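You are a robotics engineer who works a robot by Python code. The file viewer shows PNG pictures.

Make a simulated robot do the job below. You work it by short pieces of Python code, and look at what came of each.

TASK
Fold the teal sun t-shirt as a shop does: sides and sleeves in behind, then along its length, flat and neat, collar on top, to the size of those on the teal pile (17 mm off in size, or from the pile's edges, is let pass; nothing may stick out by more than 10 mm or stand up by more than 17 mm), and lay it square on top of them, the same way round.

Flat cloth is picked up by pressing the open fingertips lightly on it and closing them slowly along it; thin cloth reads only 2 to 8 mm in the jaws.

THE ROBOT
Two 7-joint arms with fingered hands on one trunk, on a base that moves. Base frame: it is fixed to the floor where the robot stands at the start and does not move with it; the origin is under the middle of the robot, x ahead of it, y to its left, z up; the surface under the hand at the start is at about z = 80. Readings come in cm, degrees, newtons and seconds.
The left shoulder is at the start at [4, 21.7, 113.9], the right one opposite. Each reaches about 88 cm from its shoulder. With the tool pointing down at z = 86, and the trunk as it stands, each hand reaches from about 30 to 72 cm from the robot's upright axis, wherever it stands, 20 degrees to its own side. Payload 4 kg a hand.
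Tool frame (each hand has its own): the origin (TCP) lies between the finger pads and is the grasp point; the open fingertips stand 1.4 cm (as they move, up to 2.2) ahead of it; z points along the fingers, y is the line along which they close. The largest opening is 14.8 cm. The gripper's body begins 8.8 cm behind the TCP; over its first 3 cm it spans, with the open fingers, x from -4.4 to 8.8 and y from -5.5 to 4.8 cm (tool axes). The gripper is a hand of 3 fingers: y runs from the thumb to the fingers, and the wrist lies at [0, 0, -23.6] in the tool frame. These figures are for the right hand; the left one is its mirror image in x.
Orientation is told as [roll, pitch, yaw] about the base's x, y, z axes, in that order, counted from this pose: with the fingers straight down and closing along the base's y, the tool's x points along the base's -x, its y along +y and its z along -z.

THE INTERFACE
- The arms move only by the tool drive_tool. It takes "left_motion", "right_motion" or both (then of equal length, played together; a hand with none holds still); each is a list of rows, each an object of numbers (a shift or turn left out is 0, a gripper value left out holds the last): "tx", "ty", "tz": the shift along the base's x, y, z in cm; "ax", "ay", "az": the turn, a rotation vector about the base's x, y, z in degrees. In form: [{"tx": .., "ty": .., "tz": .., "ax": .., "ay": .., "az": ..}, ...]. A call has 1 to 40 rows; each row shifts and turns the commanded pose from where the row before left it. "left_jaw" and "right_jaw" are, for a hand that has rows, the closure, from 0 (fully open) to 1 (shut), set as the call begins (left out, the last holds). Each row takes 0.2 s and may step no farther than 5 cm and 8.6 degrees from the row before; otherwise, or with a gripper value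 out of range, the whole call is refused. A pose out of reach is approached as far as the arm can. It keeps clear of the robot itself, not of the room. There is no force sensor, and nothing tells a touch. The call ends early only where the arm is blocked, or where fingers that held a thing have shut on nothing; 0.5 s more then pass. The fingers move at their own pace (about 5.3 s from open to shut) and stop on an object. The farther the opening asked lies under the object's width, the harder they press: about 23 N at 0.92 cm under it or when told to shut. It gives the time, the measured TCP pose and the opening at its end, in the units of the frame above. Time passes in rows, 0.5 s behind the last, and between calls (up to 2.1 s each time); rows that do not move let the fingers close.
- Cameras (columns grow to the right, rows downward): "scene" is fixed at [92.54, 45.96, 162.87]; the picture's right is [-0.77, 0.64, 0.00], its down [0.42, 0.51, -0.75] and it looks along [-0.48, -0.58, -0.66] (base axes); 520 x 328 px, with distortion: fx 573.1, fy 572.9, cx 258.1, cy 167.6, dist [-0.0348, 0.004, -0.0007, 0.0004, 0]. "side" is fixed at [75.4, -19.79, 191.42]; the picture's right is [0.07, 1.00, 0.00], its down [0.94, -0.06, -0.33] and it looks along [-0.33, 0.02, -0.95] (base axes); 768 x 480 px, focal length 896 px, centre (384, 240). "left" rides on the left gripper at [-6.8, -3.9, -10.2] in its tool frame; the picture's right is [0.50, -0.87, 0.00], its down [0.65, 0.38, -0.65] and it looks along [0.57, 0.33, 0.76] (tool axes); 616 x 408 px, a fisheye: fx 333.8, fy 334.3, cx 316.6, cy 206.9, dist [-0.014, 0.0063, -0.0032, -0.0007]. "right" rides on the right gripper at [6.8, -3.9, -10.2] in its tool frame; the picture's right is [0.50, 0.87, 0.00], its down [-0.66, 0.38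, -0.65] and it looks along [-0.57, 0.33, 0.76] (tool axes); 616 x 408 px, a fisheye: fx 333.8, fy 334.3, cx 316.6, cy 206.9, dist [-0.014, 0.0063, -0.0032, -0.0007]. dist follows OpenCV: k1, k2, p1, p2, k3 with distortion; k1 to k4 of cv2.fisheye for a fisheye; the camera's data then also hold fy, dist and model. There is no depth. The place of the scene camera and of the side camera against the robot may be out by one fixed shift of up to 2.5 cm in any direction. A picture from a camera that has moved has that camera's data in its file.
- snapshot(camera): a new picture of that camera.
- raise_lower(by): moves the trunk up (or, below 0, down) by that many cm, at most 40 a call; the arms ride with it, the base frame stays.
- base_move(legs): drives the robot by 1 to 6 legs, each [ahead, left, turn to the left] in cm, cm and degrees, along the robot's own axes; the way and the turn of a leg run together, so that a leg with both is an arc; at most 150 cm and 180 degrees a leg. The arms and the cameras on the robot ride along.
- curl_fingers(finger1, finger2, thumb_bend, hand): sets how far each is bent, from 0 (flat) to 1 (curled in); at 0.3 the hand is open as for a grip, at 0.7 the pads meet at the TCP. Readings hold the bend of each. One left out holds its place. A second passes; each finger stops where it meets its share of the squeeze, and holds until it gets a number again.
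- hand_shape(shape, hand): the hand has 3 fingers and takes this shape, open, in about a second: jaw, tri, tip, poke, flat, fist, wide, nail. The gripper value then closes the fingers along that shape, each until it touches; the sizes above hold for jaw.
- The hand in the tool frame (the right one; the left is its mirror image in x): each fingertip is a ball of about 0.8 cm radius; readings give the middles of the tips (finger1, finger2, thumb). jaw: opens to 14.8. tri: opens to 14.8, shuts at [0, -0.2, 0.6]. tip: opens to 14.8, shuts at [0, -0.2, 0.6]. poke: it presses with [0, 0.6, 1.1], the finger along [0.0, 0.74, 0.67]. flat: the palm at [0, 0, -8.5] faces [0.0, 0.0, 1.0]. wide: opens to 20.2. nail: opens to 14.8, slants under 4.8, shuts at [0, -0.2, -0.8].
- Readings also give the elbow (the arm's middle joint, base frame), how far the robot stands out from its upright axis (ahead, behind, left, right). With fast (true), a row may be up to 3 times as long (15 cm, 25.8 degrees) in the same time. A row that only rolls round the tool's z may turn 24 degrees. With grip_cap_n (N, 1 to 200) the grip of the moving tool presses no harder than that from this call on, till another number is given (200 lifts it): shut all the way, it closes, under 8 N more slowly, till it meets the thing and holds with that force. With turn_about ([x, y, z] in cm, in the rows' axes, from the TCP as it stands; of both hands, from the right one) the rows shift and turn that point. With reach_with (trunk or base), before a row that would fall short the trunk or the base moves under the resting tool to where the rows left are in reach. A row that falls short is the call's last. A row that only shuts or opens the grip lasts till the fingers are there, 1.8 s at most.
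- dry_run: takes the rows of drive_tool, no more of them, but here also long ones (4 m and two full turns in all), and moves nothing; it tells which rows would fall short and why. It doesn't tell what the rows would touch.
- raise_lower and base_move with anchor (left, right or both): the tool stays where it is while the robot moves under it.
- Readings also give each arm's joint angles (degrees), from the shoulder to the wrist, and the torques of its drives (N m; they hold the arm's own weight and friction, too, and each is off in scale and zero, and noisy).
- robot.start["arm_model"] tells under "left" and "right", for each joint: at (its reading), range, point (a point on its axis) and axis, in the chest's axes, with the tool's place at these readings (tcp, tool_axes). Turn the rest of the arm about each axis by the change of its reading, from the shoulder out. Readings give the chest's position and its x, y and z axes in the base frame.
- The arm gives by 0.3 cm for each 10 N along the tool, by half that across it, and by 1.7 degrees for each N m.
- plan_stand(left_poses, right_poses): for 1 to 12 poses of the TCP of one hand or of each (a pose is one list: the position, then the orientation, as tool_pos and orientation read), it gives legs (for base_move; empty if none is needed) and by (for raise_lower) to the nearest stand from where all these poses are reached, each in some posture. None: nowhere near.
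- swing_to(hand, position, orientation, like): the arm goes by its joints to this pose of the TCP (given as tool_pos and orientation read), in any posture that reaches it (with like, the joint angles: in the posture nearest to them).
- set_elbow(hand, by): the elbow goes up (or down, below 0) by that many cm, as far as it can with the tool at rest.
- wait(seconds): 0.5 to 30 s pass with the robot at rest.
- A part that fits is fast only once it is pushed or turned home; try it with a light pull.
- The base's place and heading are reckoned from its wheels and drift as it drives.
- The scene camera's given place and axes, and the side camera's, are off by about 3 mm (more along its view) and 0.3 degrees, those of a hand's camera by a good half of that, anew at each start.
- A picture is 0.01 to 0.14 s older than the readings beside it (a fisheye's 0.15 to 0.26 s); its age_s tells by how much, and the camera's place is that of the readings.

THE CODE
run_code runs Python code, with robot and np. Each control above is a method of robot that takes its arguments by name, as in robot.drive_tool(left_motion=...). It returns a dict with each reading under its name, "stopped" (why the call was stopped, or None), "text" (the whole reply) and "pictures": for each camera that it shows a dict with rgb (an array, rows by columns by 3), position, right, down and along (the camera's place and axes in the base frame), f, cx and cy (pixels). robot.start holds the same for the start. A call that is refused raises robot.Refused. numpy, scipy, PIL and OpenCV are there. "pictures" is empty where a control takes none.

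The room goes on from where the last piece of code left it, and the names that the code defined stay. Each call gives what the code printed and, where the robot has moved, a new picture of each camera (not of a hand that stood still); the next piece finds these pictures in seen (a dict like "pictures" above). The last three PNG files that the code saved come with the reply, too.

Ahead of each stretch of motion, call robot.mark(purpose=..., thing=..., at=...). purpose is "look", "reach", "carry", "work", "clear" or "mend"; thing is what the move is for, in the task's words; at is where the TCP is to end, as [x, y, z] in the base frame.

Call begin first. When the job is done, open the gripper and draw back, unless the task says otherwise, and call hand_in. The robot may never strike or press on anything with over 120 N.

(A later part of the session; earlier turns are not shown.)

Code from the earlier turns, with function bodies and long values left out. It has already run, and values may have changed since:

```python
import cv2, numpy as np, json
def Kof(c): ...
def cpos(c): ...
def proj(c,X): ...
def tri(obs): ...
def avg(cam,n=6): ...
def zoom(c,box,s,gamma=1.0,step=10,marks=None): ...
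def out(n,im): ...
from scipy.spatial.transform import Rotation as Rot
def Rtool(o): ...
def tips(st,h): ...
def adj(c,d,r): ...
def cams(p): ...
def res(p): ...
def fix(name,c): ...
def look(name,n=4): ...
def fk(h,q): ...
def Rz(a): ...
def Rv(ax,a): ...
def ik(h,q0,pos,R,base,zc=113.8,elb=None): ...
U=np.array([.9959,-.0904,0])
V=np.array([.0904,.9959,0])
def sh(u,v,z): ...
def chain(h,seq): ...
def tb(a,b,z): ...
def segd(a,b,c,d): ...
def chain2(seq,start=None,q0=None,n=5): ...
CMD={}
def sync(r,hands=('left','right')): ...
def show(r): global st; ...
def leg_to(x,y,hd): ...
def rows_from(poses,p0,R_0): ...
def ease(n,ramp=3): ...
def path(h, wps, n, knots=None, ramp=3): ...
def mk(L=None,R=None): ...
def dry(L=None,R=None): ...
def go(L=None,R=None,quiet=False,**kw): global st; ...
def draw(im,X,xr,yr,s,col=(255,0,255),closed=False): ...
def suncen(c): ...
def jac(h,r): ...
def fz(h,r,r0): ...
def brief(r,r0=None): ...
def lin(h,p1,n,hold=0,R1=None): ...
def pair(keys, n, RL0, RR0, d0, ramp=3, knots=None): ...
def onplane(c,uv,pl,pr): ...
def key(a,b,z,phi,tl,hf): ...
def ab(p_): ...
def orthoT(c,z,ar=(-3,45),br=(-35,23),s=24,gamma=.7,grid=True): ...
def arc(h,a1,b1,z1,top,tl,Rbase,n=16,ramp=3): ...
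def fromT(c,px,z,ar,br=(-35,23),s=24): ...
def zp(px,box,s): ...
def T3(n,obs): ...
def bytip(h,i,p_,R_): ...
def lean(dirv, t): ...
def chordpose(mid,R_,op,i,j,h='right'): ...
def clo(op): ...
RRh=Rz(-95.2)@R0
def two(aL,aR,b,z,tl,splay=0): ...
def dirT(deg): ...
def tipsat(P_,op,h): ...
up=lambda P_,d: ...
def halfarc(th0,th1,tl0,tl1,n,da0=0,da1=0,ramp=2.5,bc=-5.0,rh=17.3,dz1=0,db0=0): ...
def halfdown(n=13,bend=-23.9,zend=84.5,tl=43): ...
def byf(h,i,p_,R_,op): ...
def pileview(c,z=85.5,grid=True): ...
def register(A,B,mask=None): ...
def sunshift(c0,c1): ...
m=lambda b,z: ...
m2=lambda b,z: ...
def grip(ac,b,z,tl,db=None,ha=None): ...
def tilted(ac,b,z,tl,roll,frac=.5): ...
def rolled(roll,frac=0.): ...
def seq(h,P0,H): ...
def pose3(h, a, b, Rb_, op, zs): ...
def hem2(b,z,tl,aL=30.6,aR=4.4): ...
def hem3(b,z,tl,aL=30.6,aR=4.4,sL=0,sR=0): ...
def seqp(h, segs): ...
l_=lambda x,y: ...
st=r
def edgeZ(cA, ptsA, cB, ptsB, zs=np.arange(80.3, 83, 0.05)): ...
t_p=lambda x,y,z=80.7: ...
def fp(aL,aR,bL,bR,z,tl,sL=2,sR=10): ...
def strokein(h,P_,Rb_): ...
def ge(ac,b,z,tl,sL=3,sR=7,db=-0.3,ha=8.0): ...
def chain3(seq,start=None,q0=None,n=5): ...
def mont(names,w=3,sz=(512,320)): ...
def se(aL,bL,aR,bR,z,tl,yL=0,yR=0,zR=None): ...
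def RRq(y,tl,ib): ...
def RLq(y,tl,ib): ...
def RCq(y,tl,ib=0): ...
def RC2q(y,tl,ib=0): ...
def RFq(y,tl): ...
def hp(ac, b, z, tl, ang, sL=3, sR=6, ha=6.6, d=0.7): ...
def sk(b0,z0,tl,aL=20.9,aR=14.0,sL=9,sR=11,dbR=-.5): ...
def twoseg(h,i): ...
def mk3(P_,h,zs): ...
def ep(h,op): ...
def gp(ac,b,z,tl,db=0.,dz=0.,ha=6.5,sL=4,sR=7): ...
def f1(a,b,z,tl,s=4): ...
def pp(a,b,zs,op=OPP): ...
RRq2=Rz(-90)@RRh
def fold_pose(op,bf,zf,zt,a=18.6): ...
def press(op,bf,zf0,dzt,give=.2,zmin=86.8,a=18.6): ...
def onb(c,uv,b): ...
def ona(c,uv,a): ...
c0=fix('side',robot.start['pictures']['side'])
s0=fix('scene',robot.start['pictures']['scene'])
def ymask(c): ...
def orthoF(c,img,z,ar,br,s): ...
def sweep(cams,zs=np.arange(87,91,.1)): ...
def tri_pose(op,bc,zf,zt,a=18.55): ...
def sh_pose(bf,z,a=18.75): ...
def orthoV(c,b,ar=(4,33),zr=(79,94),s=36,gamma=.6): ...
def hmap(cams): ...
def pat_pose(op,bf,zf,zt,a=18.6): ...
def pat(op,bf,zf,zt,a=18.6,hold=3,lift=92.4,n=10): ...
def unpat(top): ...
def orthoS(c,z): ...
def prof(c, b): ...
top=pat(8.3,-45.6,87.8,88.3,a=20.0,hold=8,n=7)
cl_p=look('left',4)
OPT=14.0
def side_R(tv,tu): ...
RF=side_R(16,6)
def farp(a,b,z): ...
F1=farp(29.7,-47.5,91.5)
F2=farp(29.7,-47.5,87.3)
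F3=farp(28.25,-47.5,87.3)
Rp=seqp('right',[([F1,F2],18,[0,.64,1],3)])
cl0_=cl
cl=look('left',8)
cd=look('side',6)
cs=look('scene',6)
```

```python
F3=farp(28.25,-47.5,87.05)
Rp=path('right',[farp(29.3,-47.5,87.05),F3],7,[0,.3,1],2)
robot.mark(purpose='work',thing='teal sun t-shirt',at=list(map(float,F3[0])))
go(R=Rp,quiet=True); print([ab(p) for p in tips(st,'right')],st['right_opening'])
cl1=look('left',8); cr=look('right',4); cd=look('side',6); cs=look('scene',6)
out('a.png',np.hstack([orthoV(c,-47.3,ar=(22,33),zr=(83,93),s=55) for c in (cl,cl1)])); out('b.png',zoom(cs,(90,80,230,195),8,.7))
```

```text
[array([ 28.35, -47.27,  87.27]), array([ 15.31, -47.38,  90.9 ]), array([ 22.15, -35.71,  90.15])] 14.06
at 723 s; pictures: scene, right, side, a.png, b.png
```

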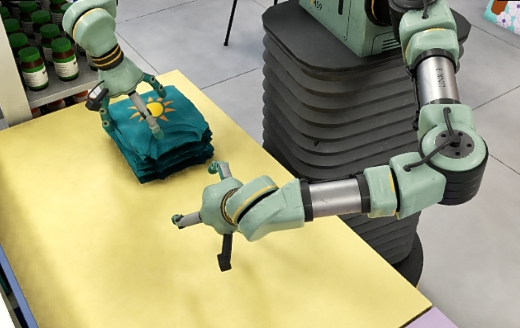

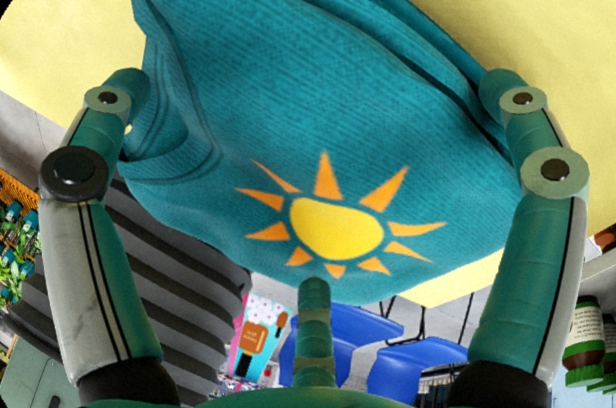

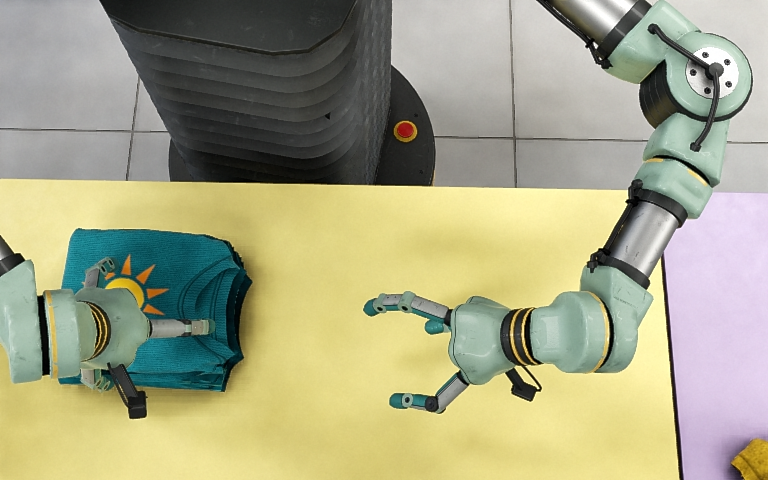

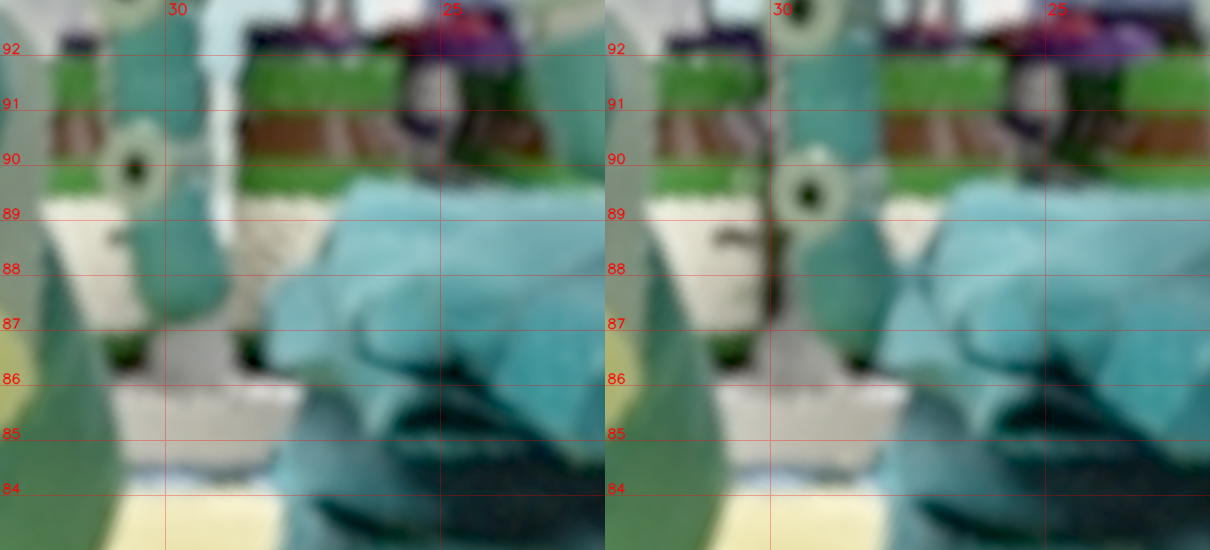

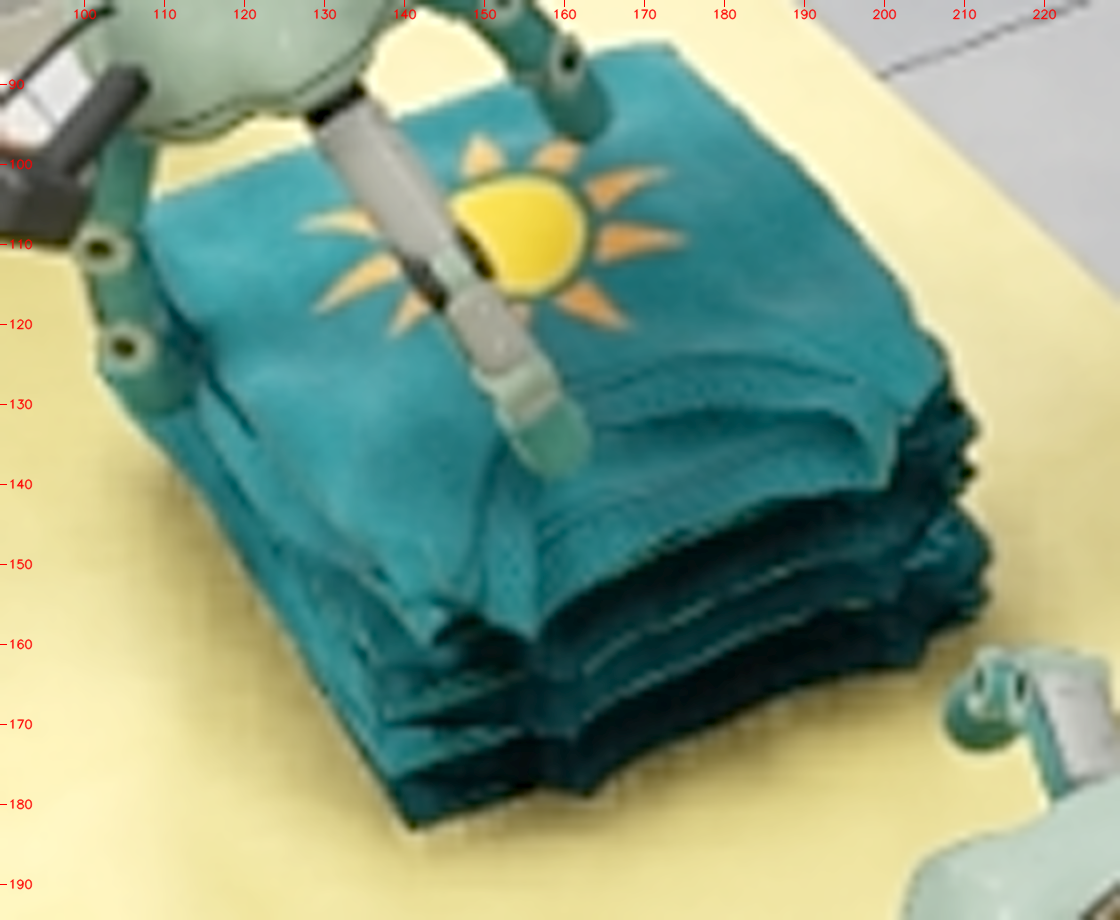

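```python
F4=farp(27.6,-47.5,87.05)
Rp=path('right',[F4],4,None,1); Rp+=[Rp[-1]]*2
robot.mark(purpose='work',thing='teal sun t-shirt',at=list(map(float,F4[0])))
go(R=Rp,quiet=True); print([ab(p) for p in tips(st,'right')])
cl2=look('left',6)
F5=farp(29.8,-47.5,92.5)
Rp=path('right',[farp(29.3,-47.5,87.4),F5],10,[0,.42,1],2)
robot.mark(purpose='clear',thing='teal sun t-shirt',at=list(map(float,F5[0])))
go(R=Rp,quiet=True)
cl3=look('left',8); cr=look('right',4); cd=look('side',6); cs=look('scene',6)
out('a.png',np.hstack([orthoV(c,-47.3,ar=(23,32),zr=(83,93),s=48) for c in (cl,cl2,cl3)])); out('b.png',zoom(cs,(90,80,230,195),8,.7)); out('c.png',orthoT(cr,87.3,(5,32),(-59,-28),36))
```

```text
[array([ 27.69, -47.28,  87.27]), array([ 14.65, -47.39,  90.9 ]), array([ 21.49, -35.72,  90.15])]
at 727 s; pictures: scene, right, side, a.png, b.png, c.png
```

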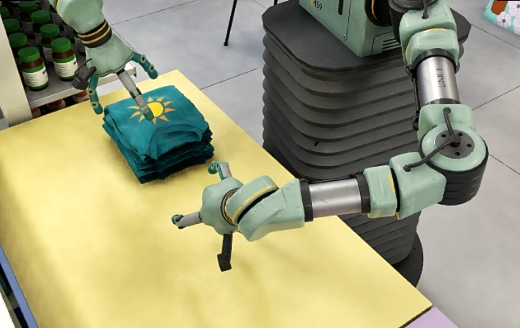

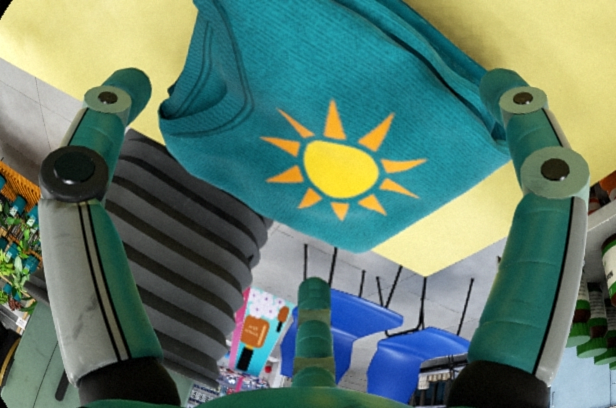

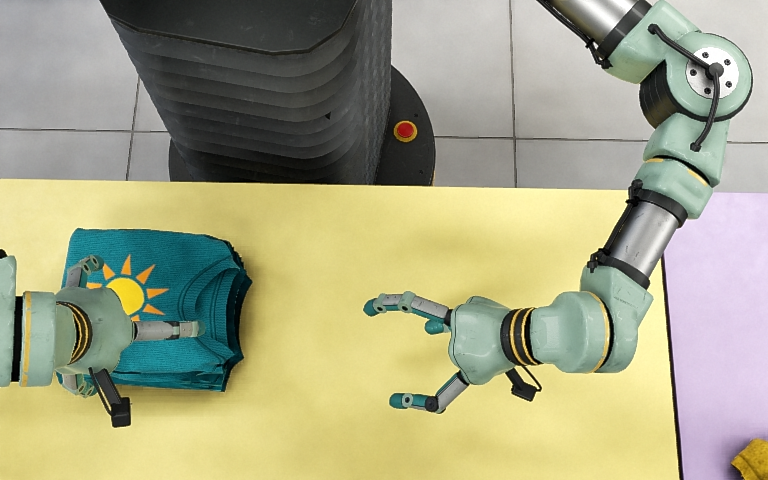

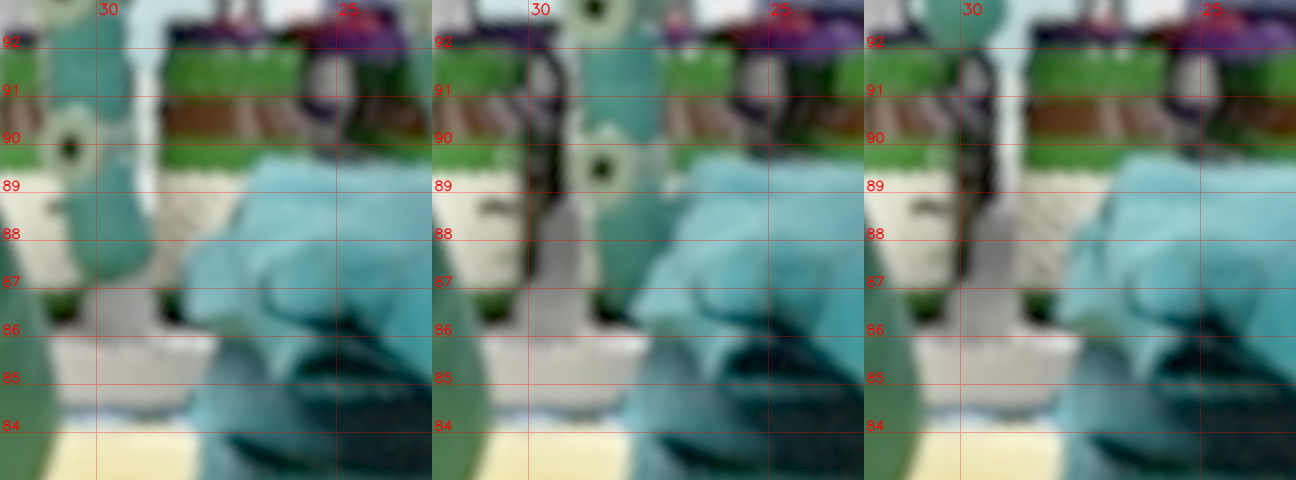

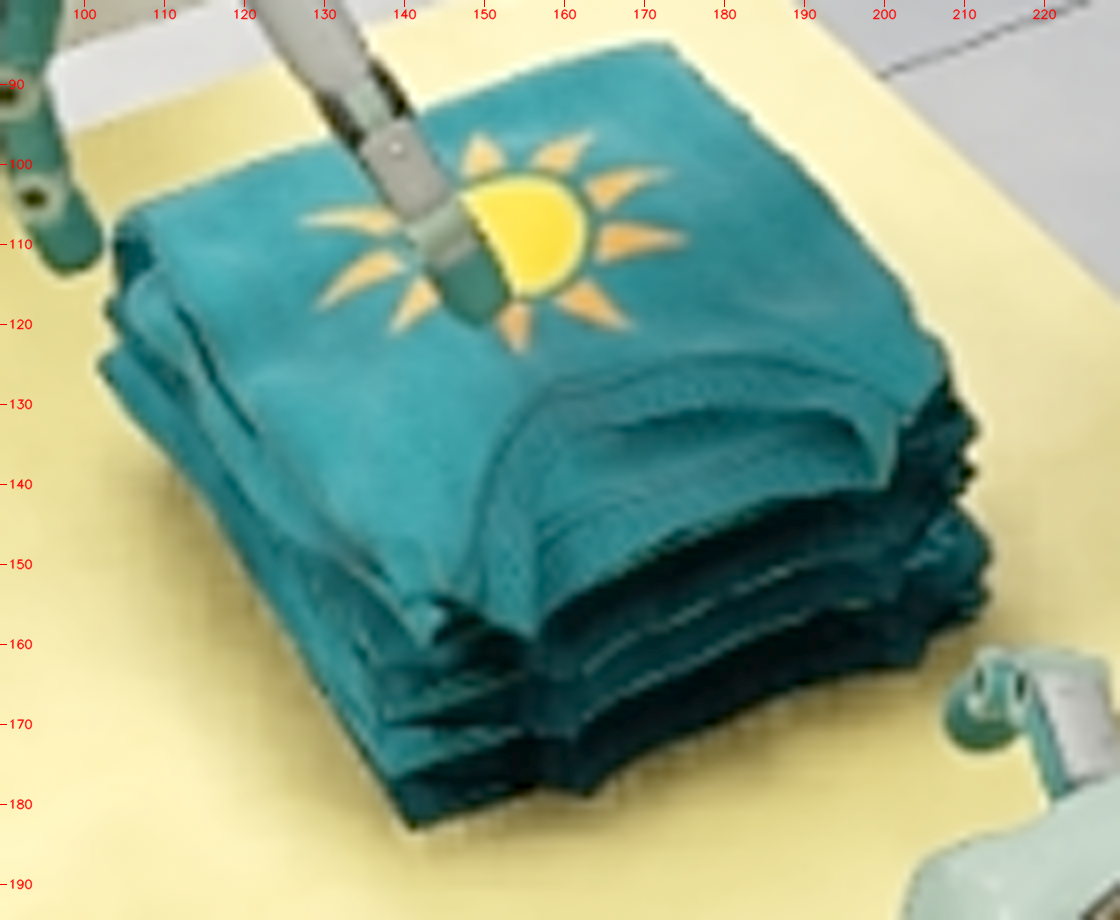

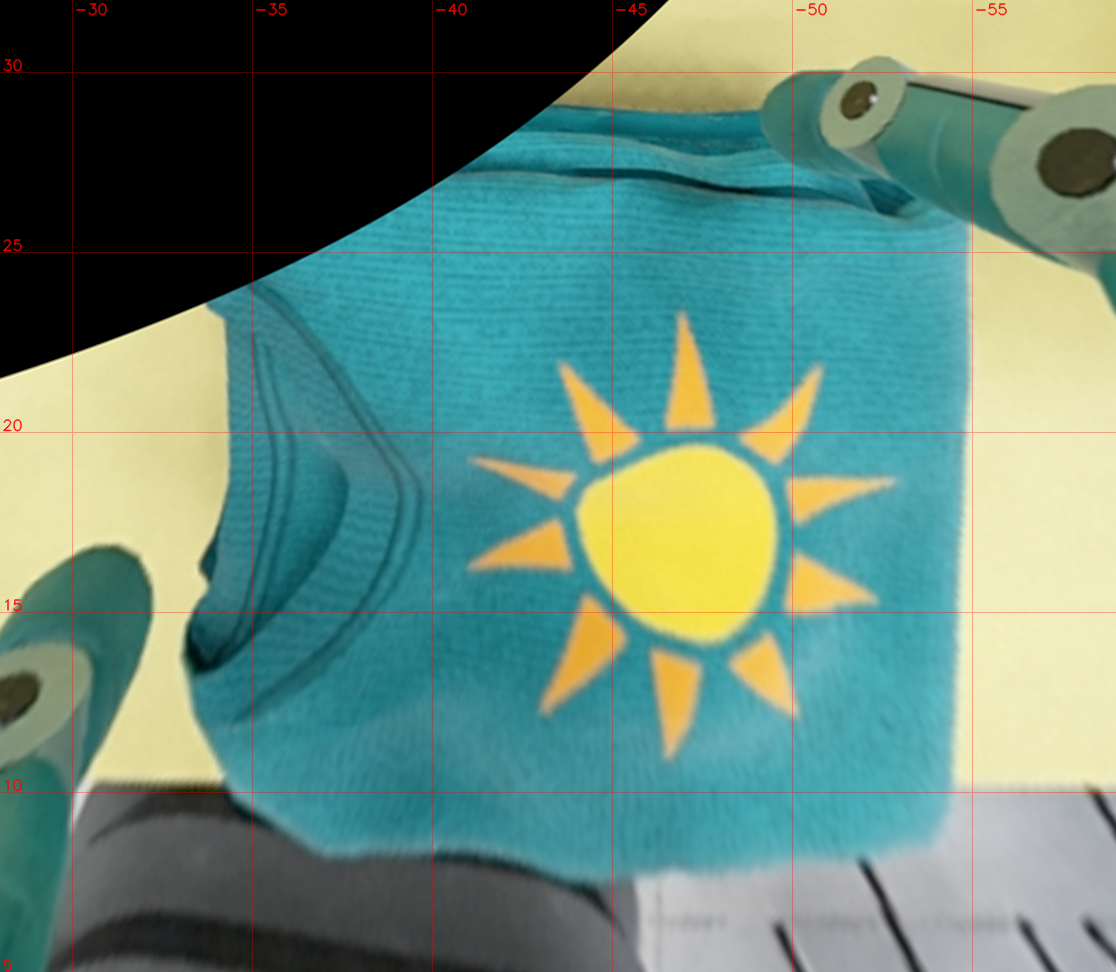

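```python
P2=(tb(1,-42,101),RRh)
Rp=seqp('right',[([(tb(16,-43,100),Rz(35)@RRq2),P2],20,[0,.45,1],3)])
t_=robot.dry_run(**mk(None,Rp))['text']; print(t_[:300]); assert t_.startswith('every')
print(min(tipsat(p,14.0,'right')[:,2].min() for p in Rp))
robot.mark(purpose='clear',thing='teal sun t-shirt',at=list(map(float,P2[0])))
r=go(R=Rp)
cd=look('side',8); cs=look('scene',8); cl=look('left',8); cr=look('right',6)
out('a.png',orthoT(cd,88.5,(5,32),(-59,-28),36)); out('b.png',orthoT(cr,88.5,(5,32),(-59,-28),36)); out('c.png',np.vstack([orthoV(cl,-47,zr=(80,93)),orthoV(cl,-34,zr=(80,93))]))
```

```text
every row is in reach
right fingertips at the last pose, as now bent (base frame): [[31.1, -35.4, 100.5], [29.8, -48.9, 100.5], [18.8, -41.1, 100.5]]
92.74885491546675
t 732.2 stopped None base [-4.01, -30.22, -15.1] chest z 114.42
  left [52.03, -14.88, 90.0] [4.0, 49.8, 84.8] cmd [ 52.08 -15.12  90.  ] open 10.79 bend [0.4, 0.4, 0.42]
    q [71.0, 65.4, -79.1, 85.9, -70.5, 78.5, -7.8] tq [7.43, 4.99, 11.38, 1.01, 0.78, 0.09, -0.19] elb [30.6, 16.3, 109.2]
    tips [[-5.46, 3.21, 0.59], [5.45, 3.22, 0.6], [0.0, -6.2, 0.72]] z [85.59 93.92 89.26]
  right [26.51, -41.77, 101.17] [0.0, -0.1, -95.3] cmd [ 26.55 -41.92 101.  ] open 14.06 bend [0.32, 0.32, 0.32]
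    q [124.3, 17.7, -105.1, 127.6, -88.3, 81.0, -112.3] tq [12.06, 0.88, 4.85, -1.61, 0.13, -0.02, -0.23] elb [21.2, -67.8, 134.0]
    tips [[6.75, 3.82, 0.54], [-6.78, 3.92, 0.63], [0.02, -7.8, 0.63]] z [100.62 100.55 100.54]
at 732 s; pictures: scene, right, side, a.png, b.png, c.png
```

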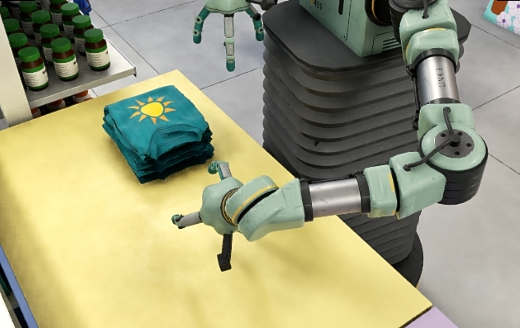

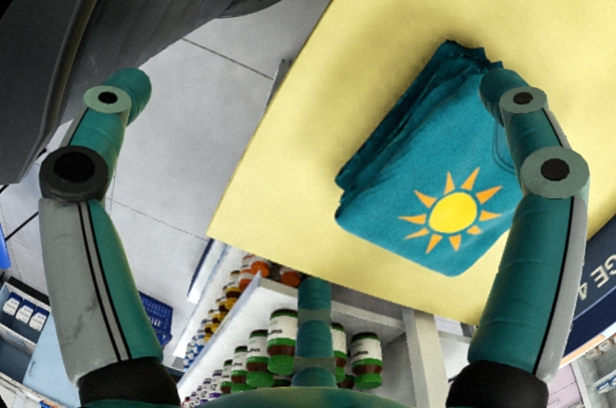

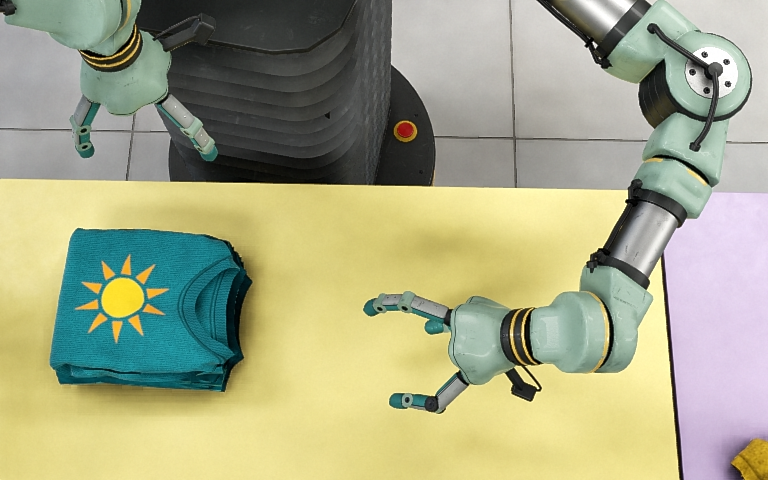

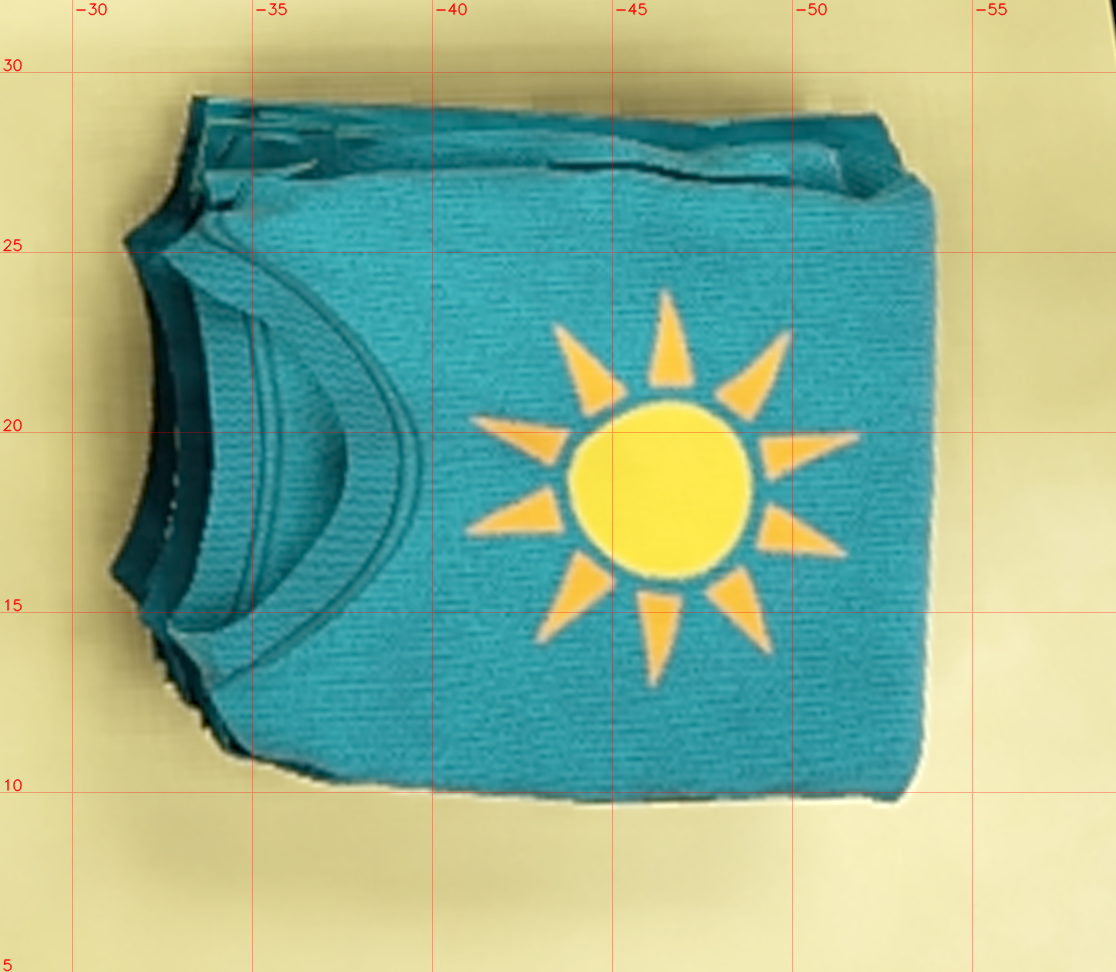

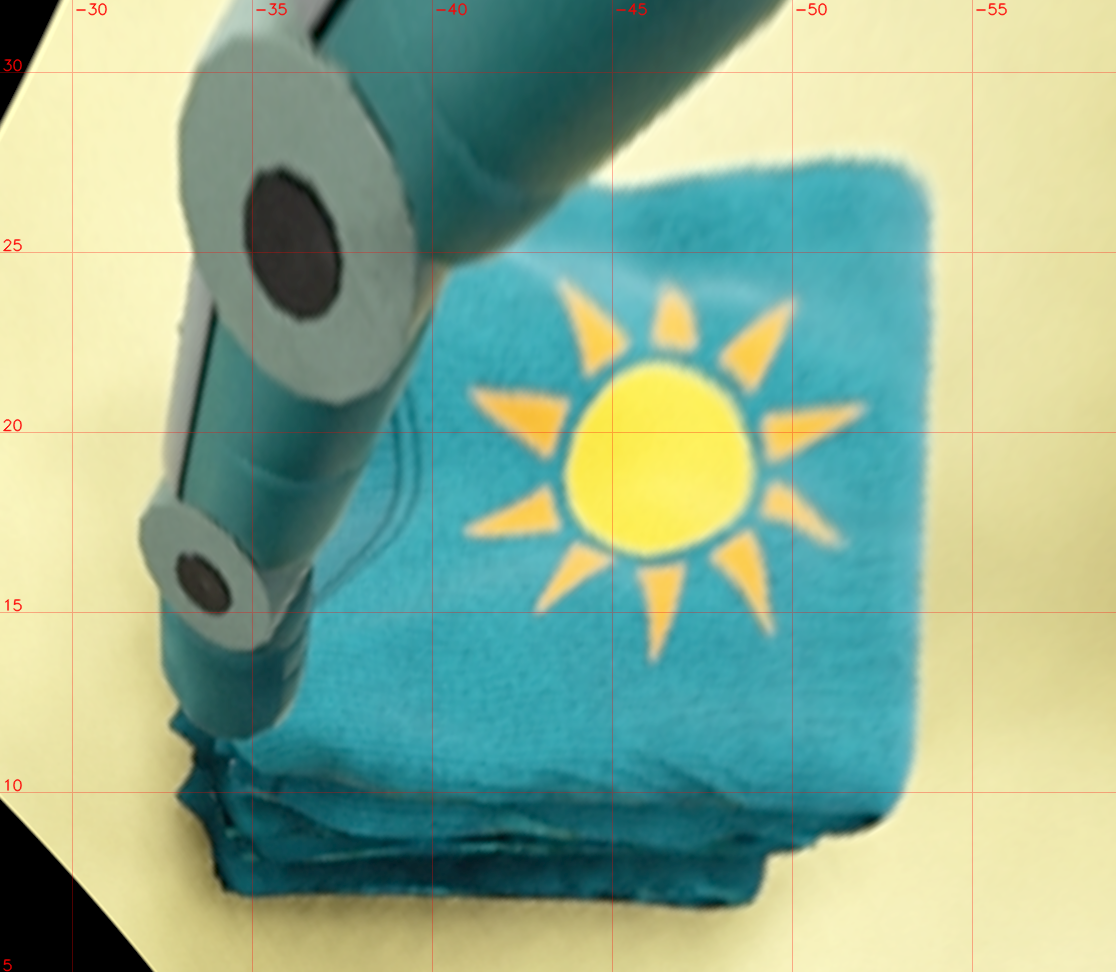

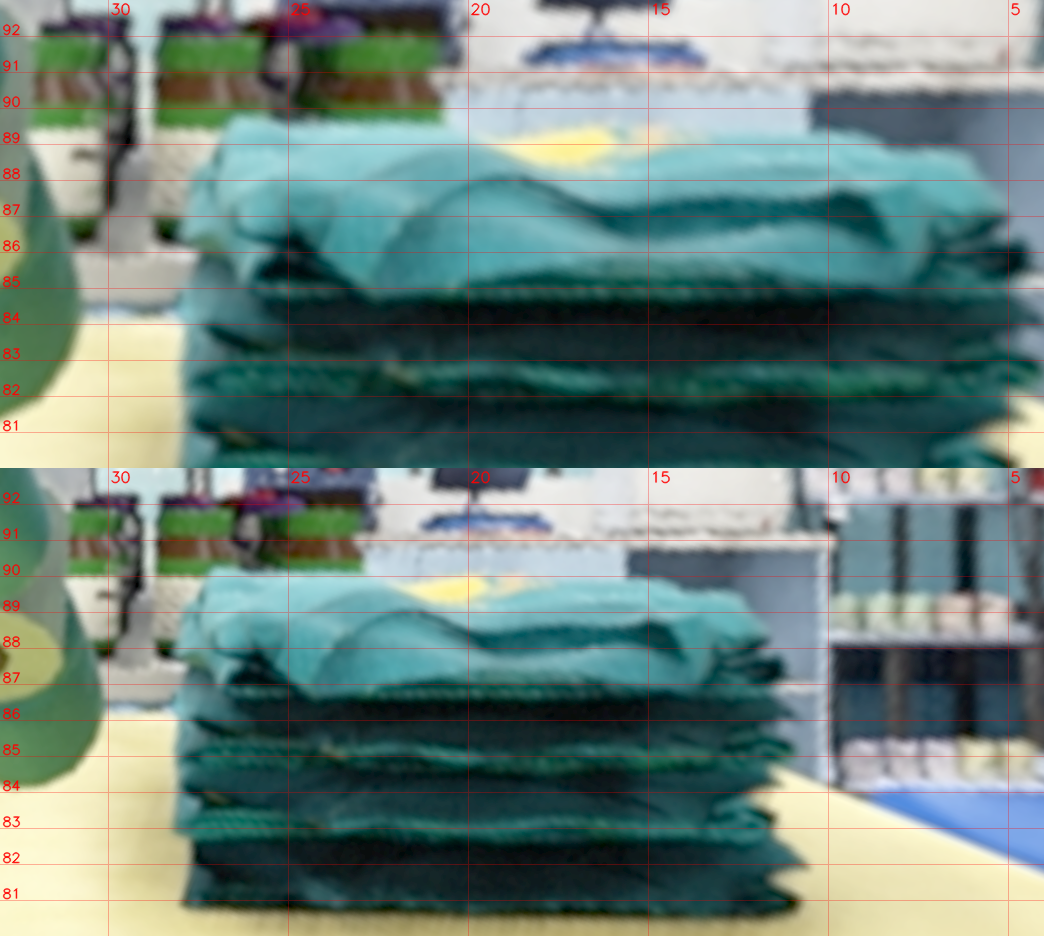

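```python
def ouv(c,a,b,z=88.5): return tuple(proj(c,tb(a,b,z)[None])[0])
def px(x,y): return (32-y/36,-28-x/36)
for n,s_,r_ in [('t1',(653,688),(653,662)),('t2',(536,643),(536,613)),('t3',(465,532),(465,535)),('t4',(470,417),(470,388)),('t5',(553,323),(560,279)),('t6',(665,289),(670,283)),('t7',(790,331),(795,298)),('t8',(861,437),(867,405)),('t9',(847,553),(846,547)),('t10',(772,654),(774,636))]:
    T3(n,[(cd,ouv(cd,*px(*s_))),(cr,ouv(cr,*px(*r_)))])
# fold edge: where the two cameras' tangents cross
for a,bs,br in [(24,-54.0,-53.85),(18.5,-53.9,-53.65),(12,-53.6,-53.35)]:
    p1,p2=ab(cpos(cd)),ab(cpos(cr)); k1=(bs-p1[1])/(88.5-p1[2]); k2=(br-p2[1])/(88.5-p2[2]); dz=(br-bs)/(k1-k2); print('fold',a,round(bs+k1*dz,2),round(88.5+dz,2))
out('a.png',np.vstack([np.hstack([cv2.resize(s0['rgb'],(624,394)),cv2.resize(cs['rgb'],(624,394))]),np.hstack([cv2.resize(c0['rgb'],(624,390)),cv2.resize(cd['rgb'],(624,390))])]))
out('b.png',np.hstack([zoom(s0,(90,80,230,195),5,.7,0),zoom(cs,(90,80,230,195),5,.7,0)]))
out('c.png',np.hstack([zoom(c0,(40,215,265,400),3,.7,0),zoom(cd,(40,215,265,400),3,.7,0)]))
```

```text
t1 [ 13.12 -45.87  89.18] [0.06, 0.06]
t2 [ 14.38 -42.65  89.27] [0.03, 0.03]
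t3 [ 17.2  -40.93  88.43] [0.0, 0.0]
t4 [ 20.57 -40.89  89.12] [0.0, 0.0]
t5 [ 23.21 -43.17  89.36] [0.05, 0.05]
t6 [ 23.98 -46.49  88.62] [0.05, 0.05]
t7 [ 22.96 -49.68  89.16] [0.03, 0.03]
t8 [ 20.05 -51.62  89.18] [0.04, 0.04]
t9 [ 16.69 -51.44  88.63] [0.03, 0.03]
t10 [ 13.99 -49.25  88.96] [0.04, 0.04]
fold 24 -54.13 88.16
fold 18.5 -54.12 87.93
fold 12 -53.82 87.92
at 732 s; pictures: a.png, b.png, c.png
```

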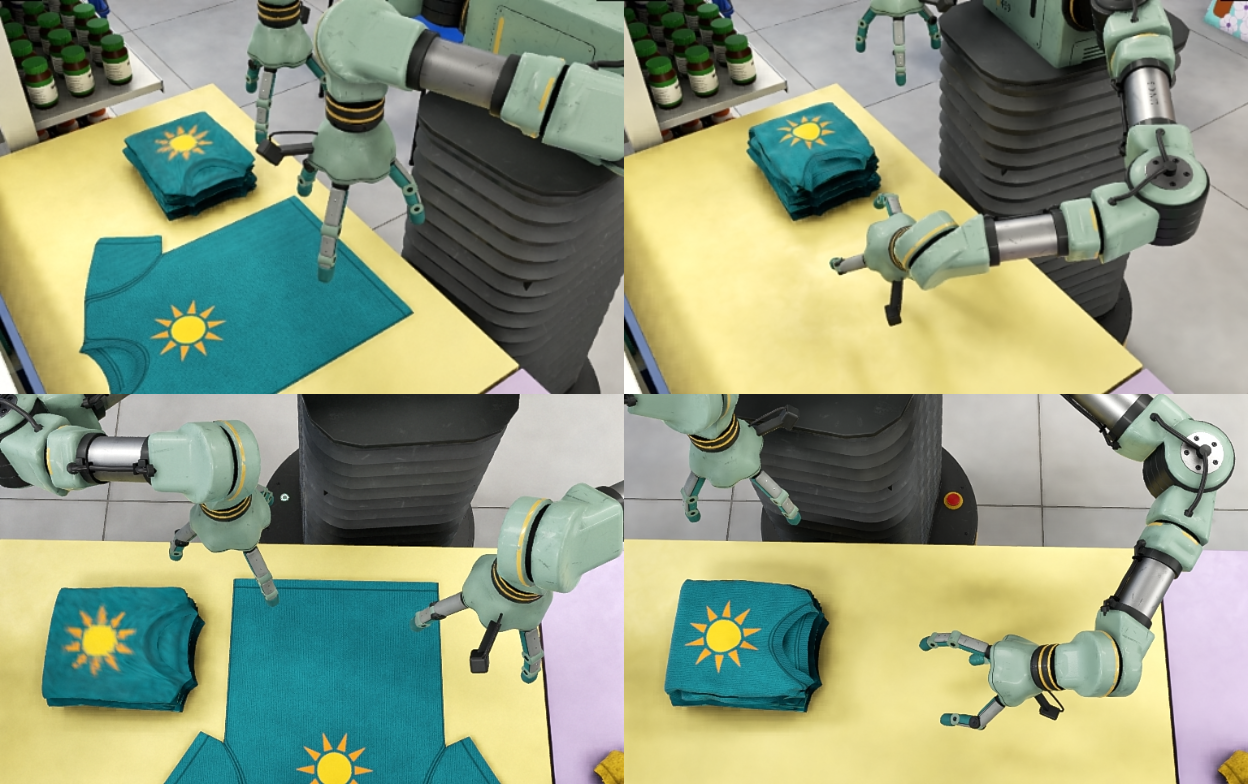

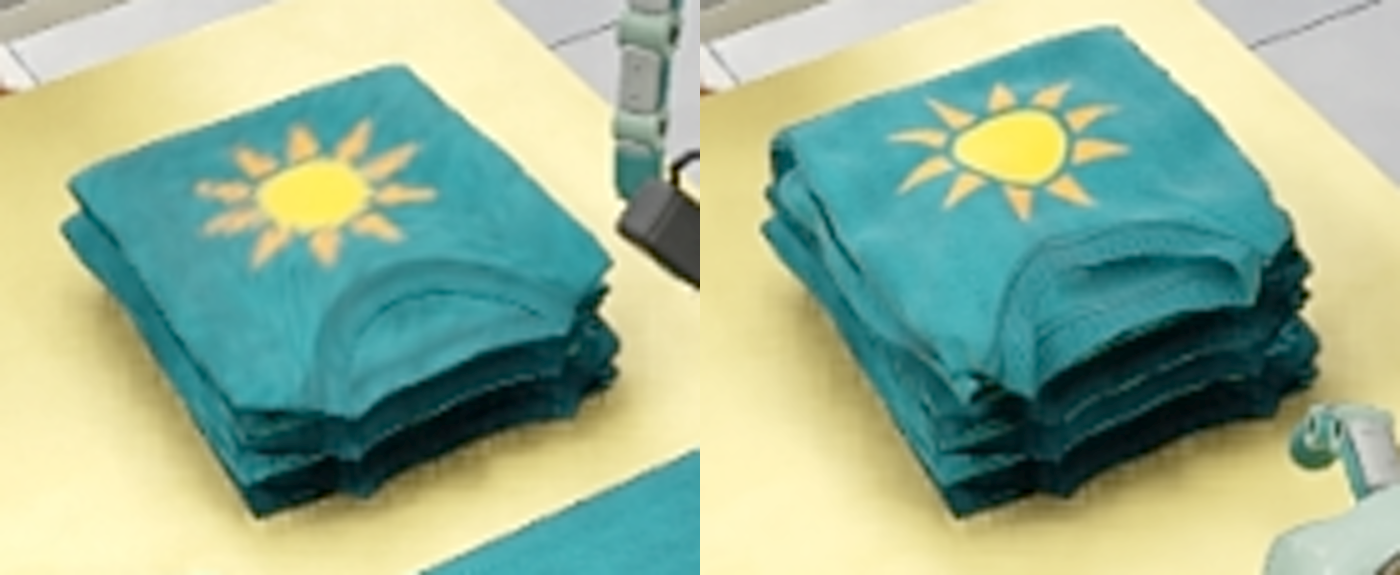

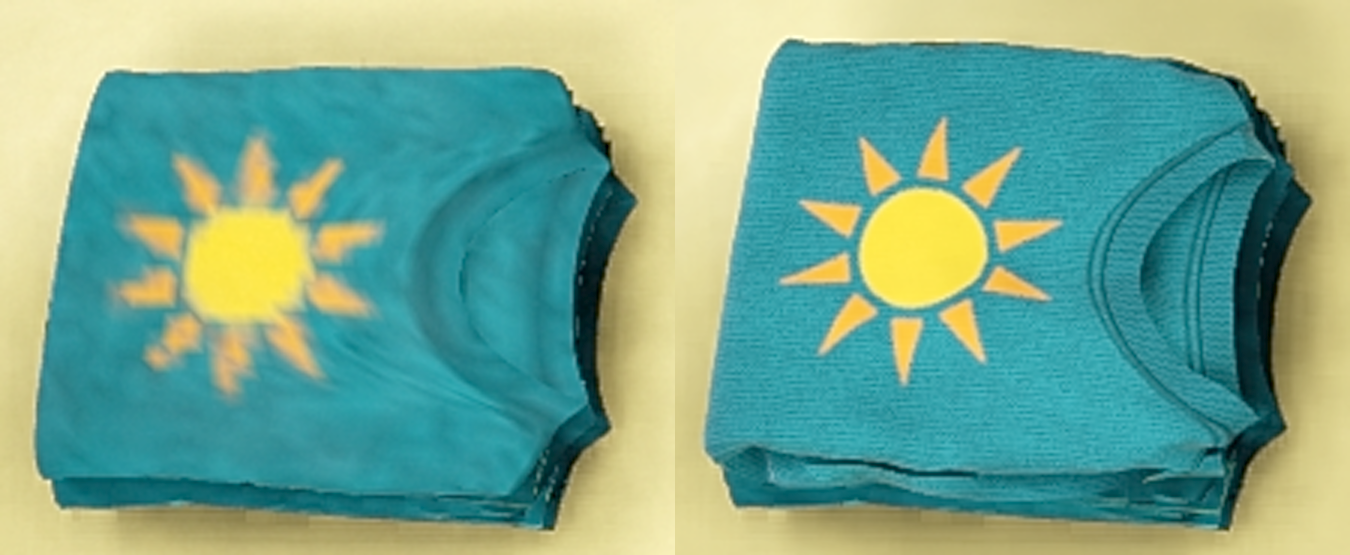

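```python
LE=(tb(14,-6,102),Rot.from_rotvec(np.radians(20)*U).as_matrix()@CMD['left'][1])
Lp=path('left',[LE],12,None,3)
t_=robot.dry_run(**mk(Lp,None))['text']; print(t_[:200]); assert t_.startswith('every')
robot.mark(purpose='clear',thing='teal sun t-shirt',at=list(map(float,LE[0])))
r=go(L=Lp,left_jaw=0.0)
cd2=look('side',8)
out('a.png',np.hstack([zoom(cd,(40,215,265,400),3,.7,0),zoom(cd2,(40,215,265,400),3,.7,0)]))
```

```text
every row is in reach
left fingertips at the last pose, as now bent (base frame): [[39.9, -2.3, 99.0], [39.1, -11.7, 104.5], [48.8, -8.1, 101.1]]
t 735.3 stopped None base [-4.01, -30.22, -15.1] chest z 114.42
  left [42.72, -6.98, 102.04] [4.0, 30.0, 85.1] cmd [ 42.75  -7.24 102.  ] open 14.71 bend [0.3, 0.3, 0.3]
    q [91.9, 79.8, -76.5, 109.7, -92.8, 105.4, 9.0] tq [4.93, -1.14, 10.75, -1.17, 0.51, 0.08, -0.27] elb [24.0, 21.6, 115.5]
    tips [[-7.12, 4.14, 0.56], [7.09, 4.08, 0.6], [0.0, -8.21, 0.57]] z [ 98.25 105.31 101.05]
  right [26.59, -41.78, 101.16] [0.0, -0.1, -95.3] cmd [ 26.55 -41.92 101.  ] open 14.06 bend [0.32, 0.32, 0.32]
    q [124.2, 17.8, -105.2, 127.4, -88.3, 81.1, -112.5] tq [12.64, 0.73, 4.84, -1.63, 0.11, -0.03, -0.22] elb [21.2, -67.8, 133.9]
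    tips [[6.75, 3.82, 0.54], [-6.78, 3.92, 0.63], [0.02, -7.8, 0.63]] z [100.61 100.54 100.53]
at 735 s; pictures: scene, left, side, a.png
```

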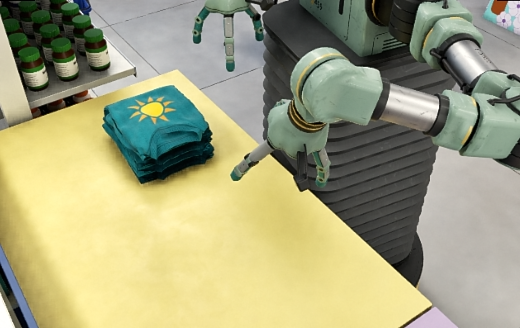

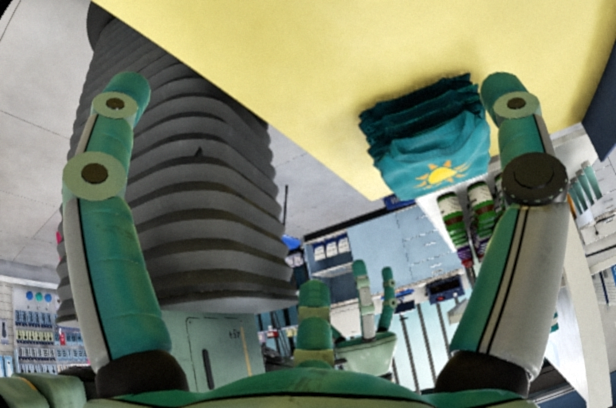

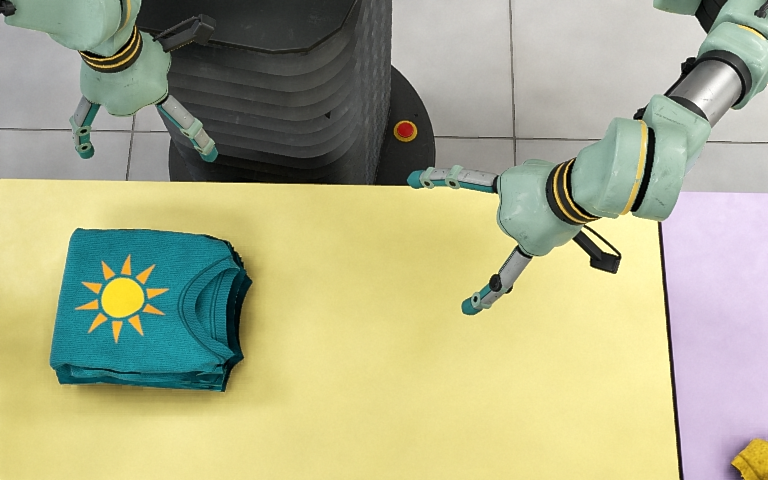

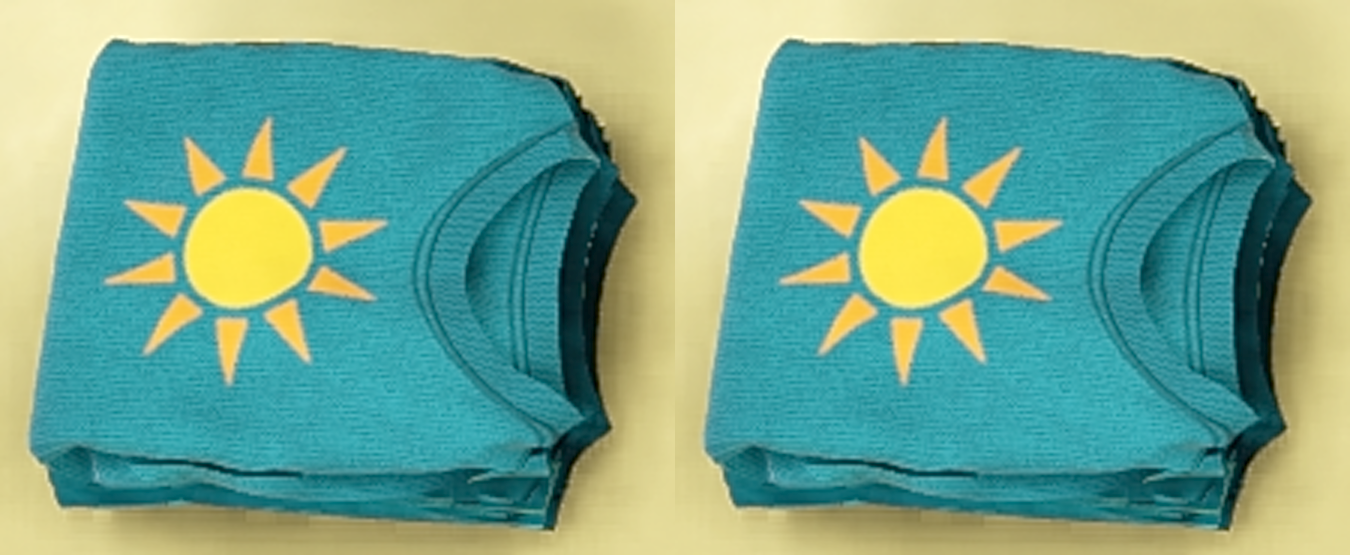

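Request:
hand_in()

```text
Handed in.
```

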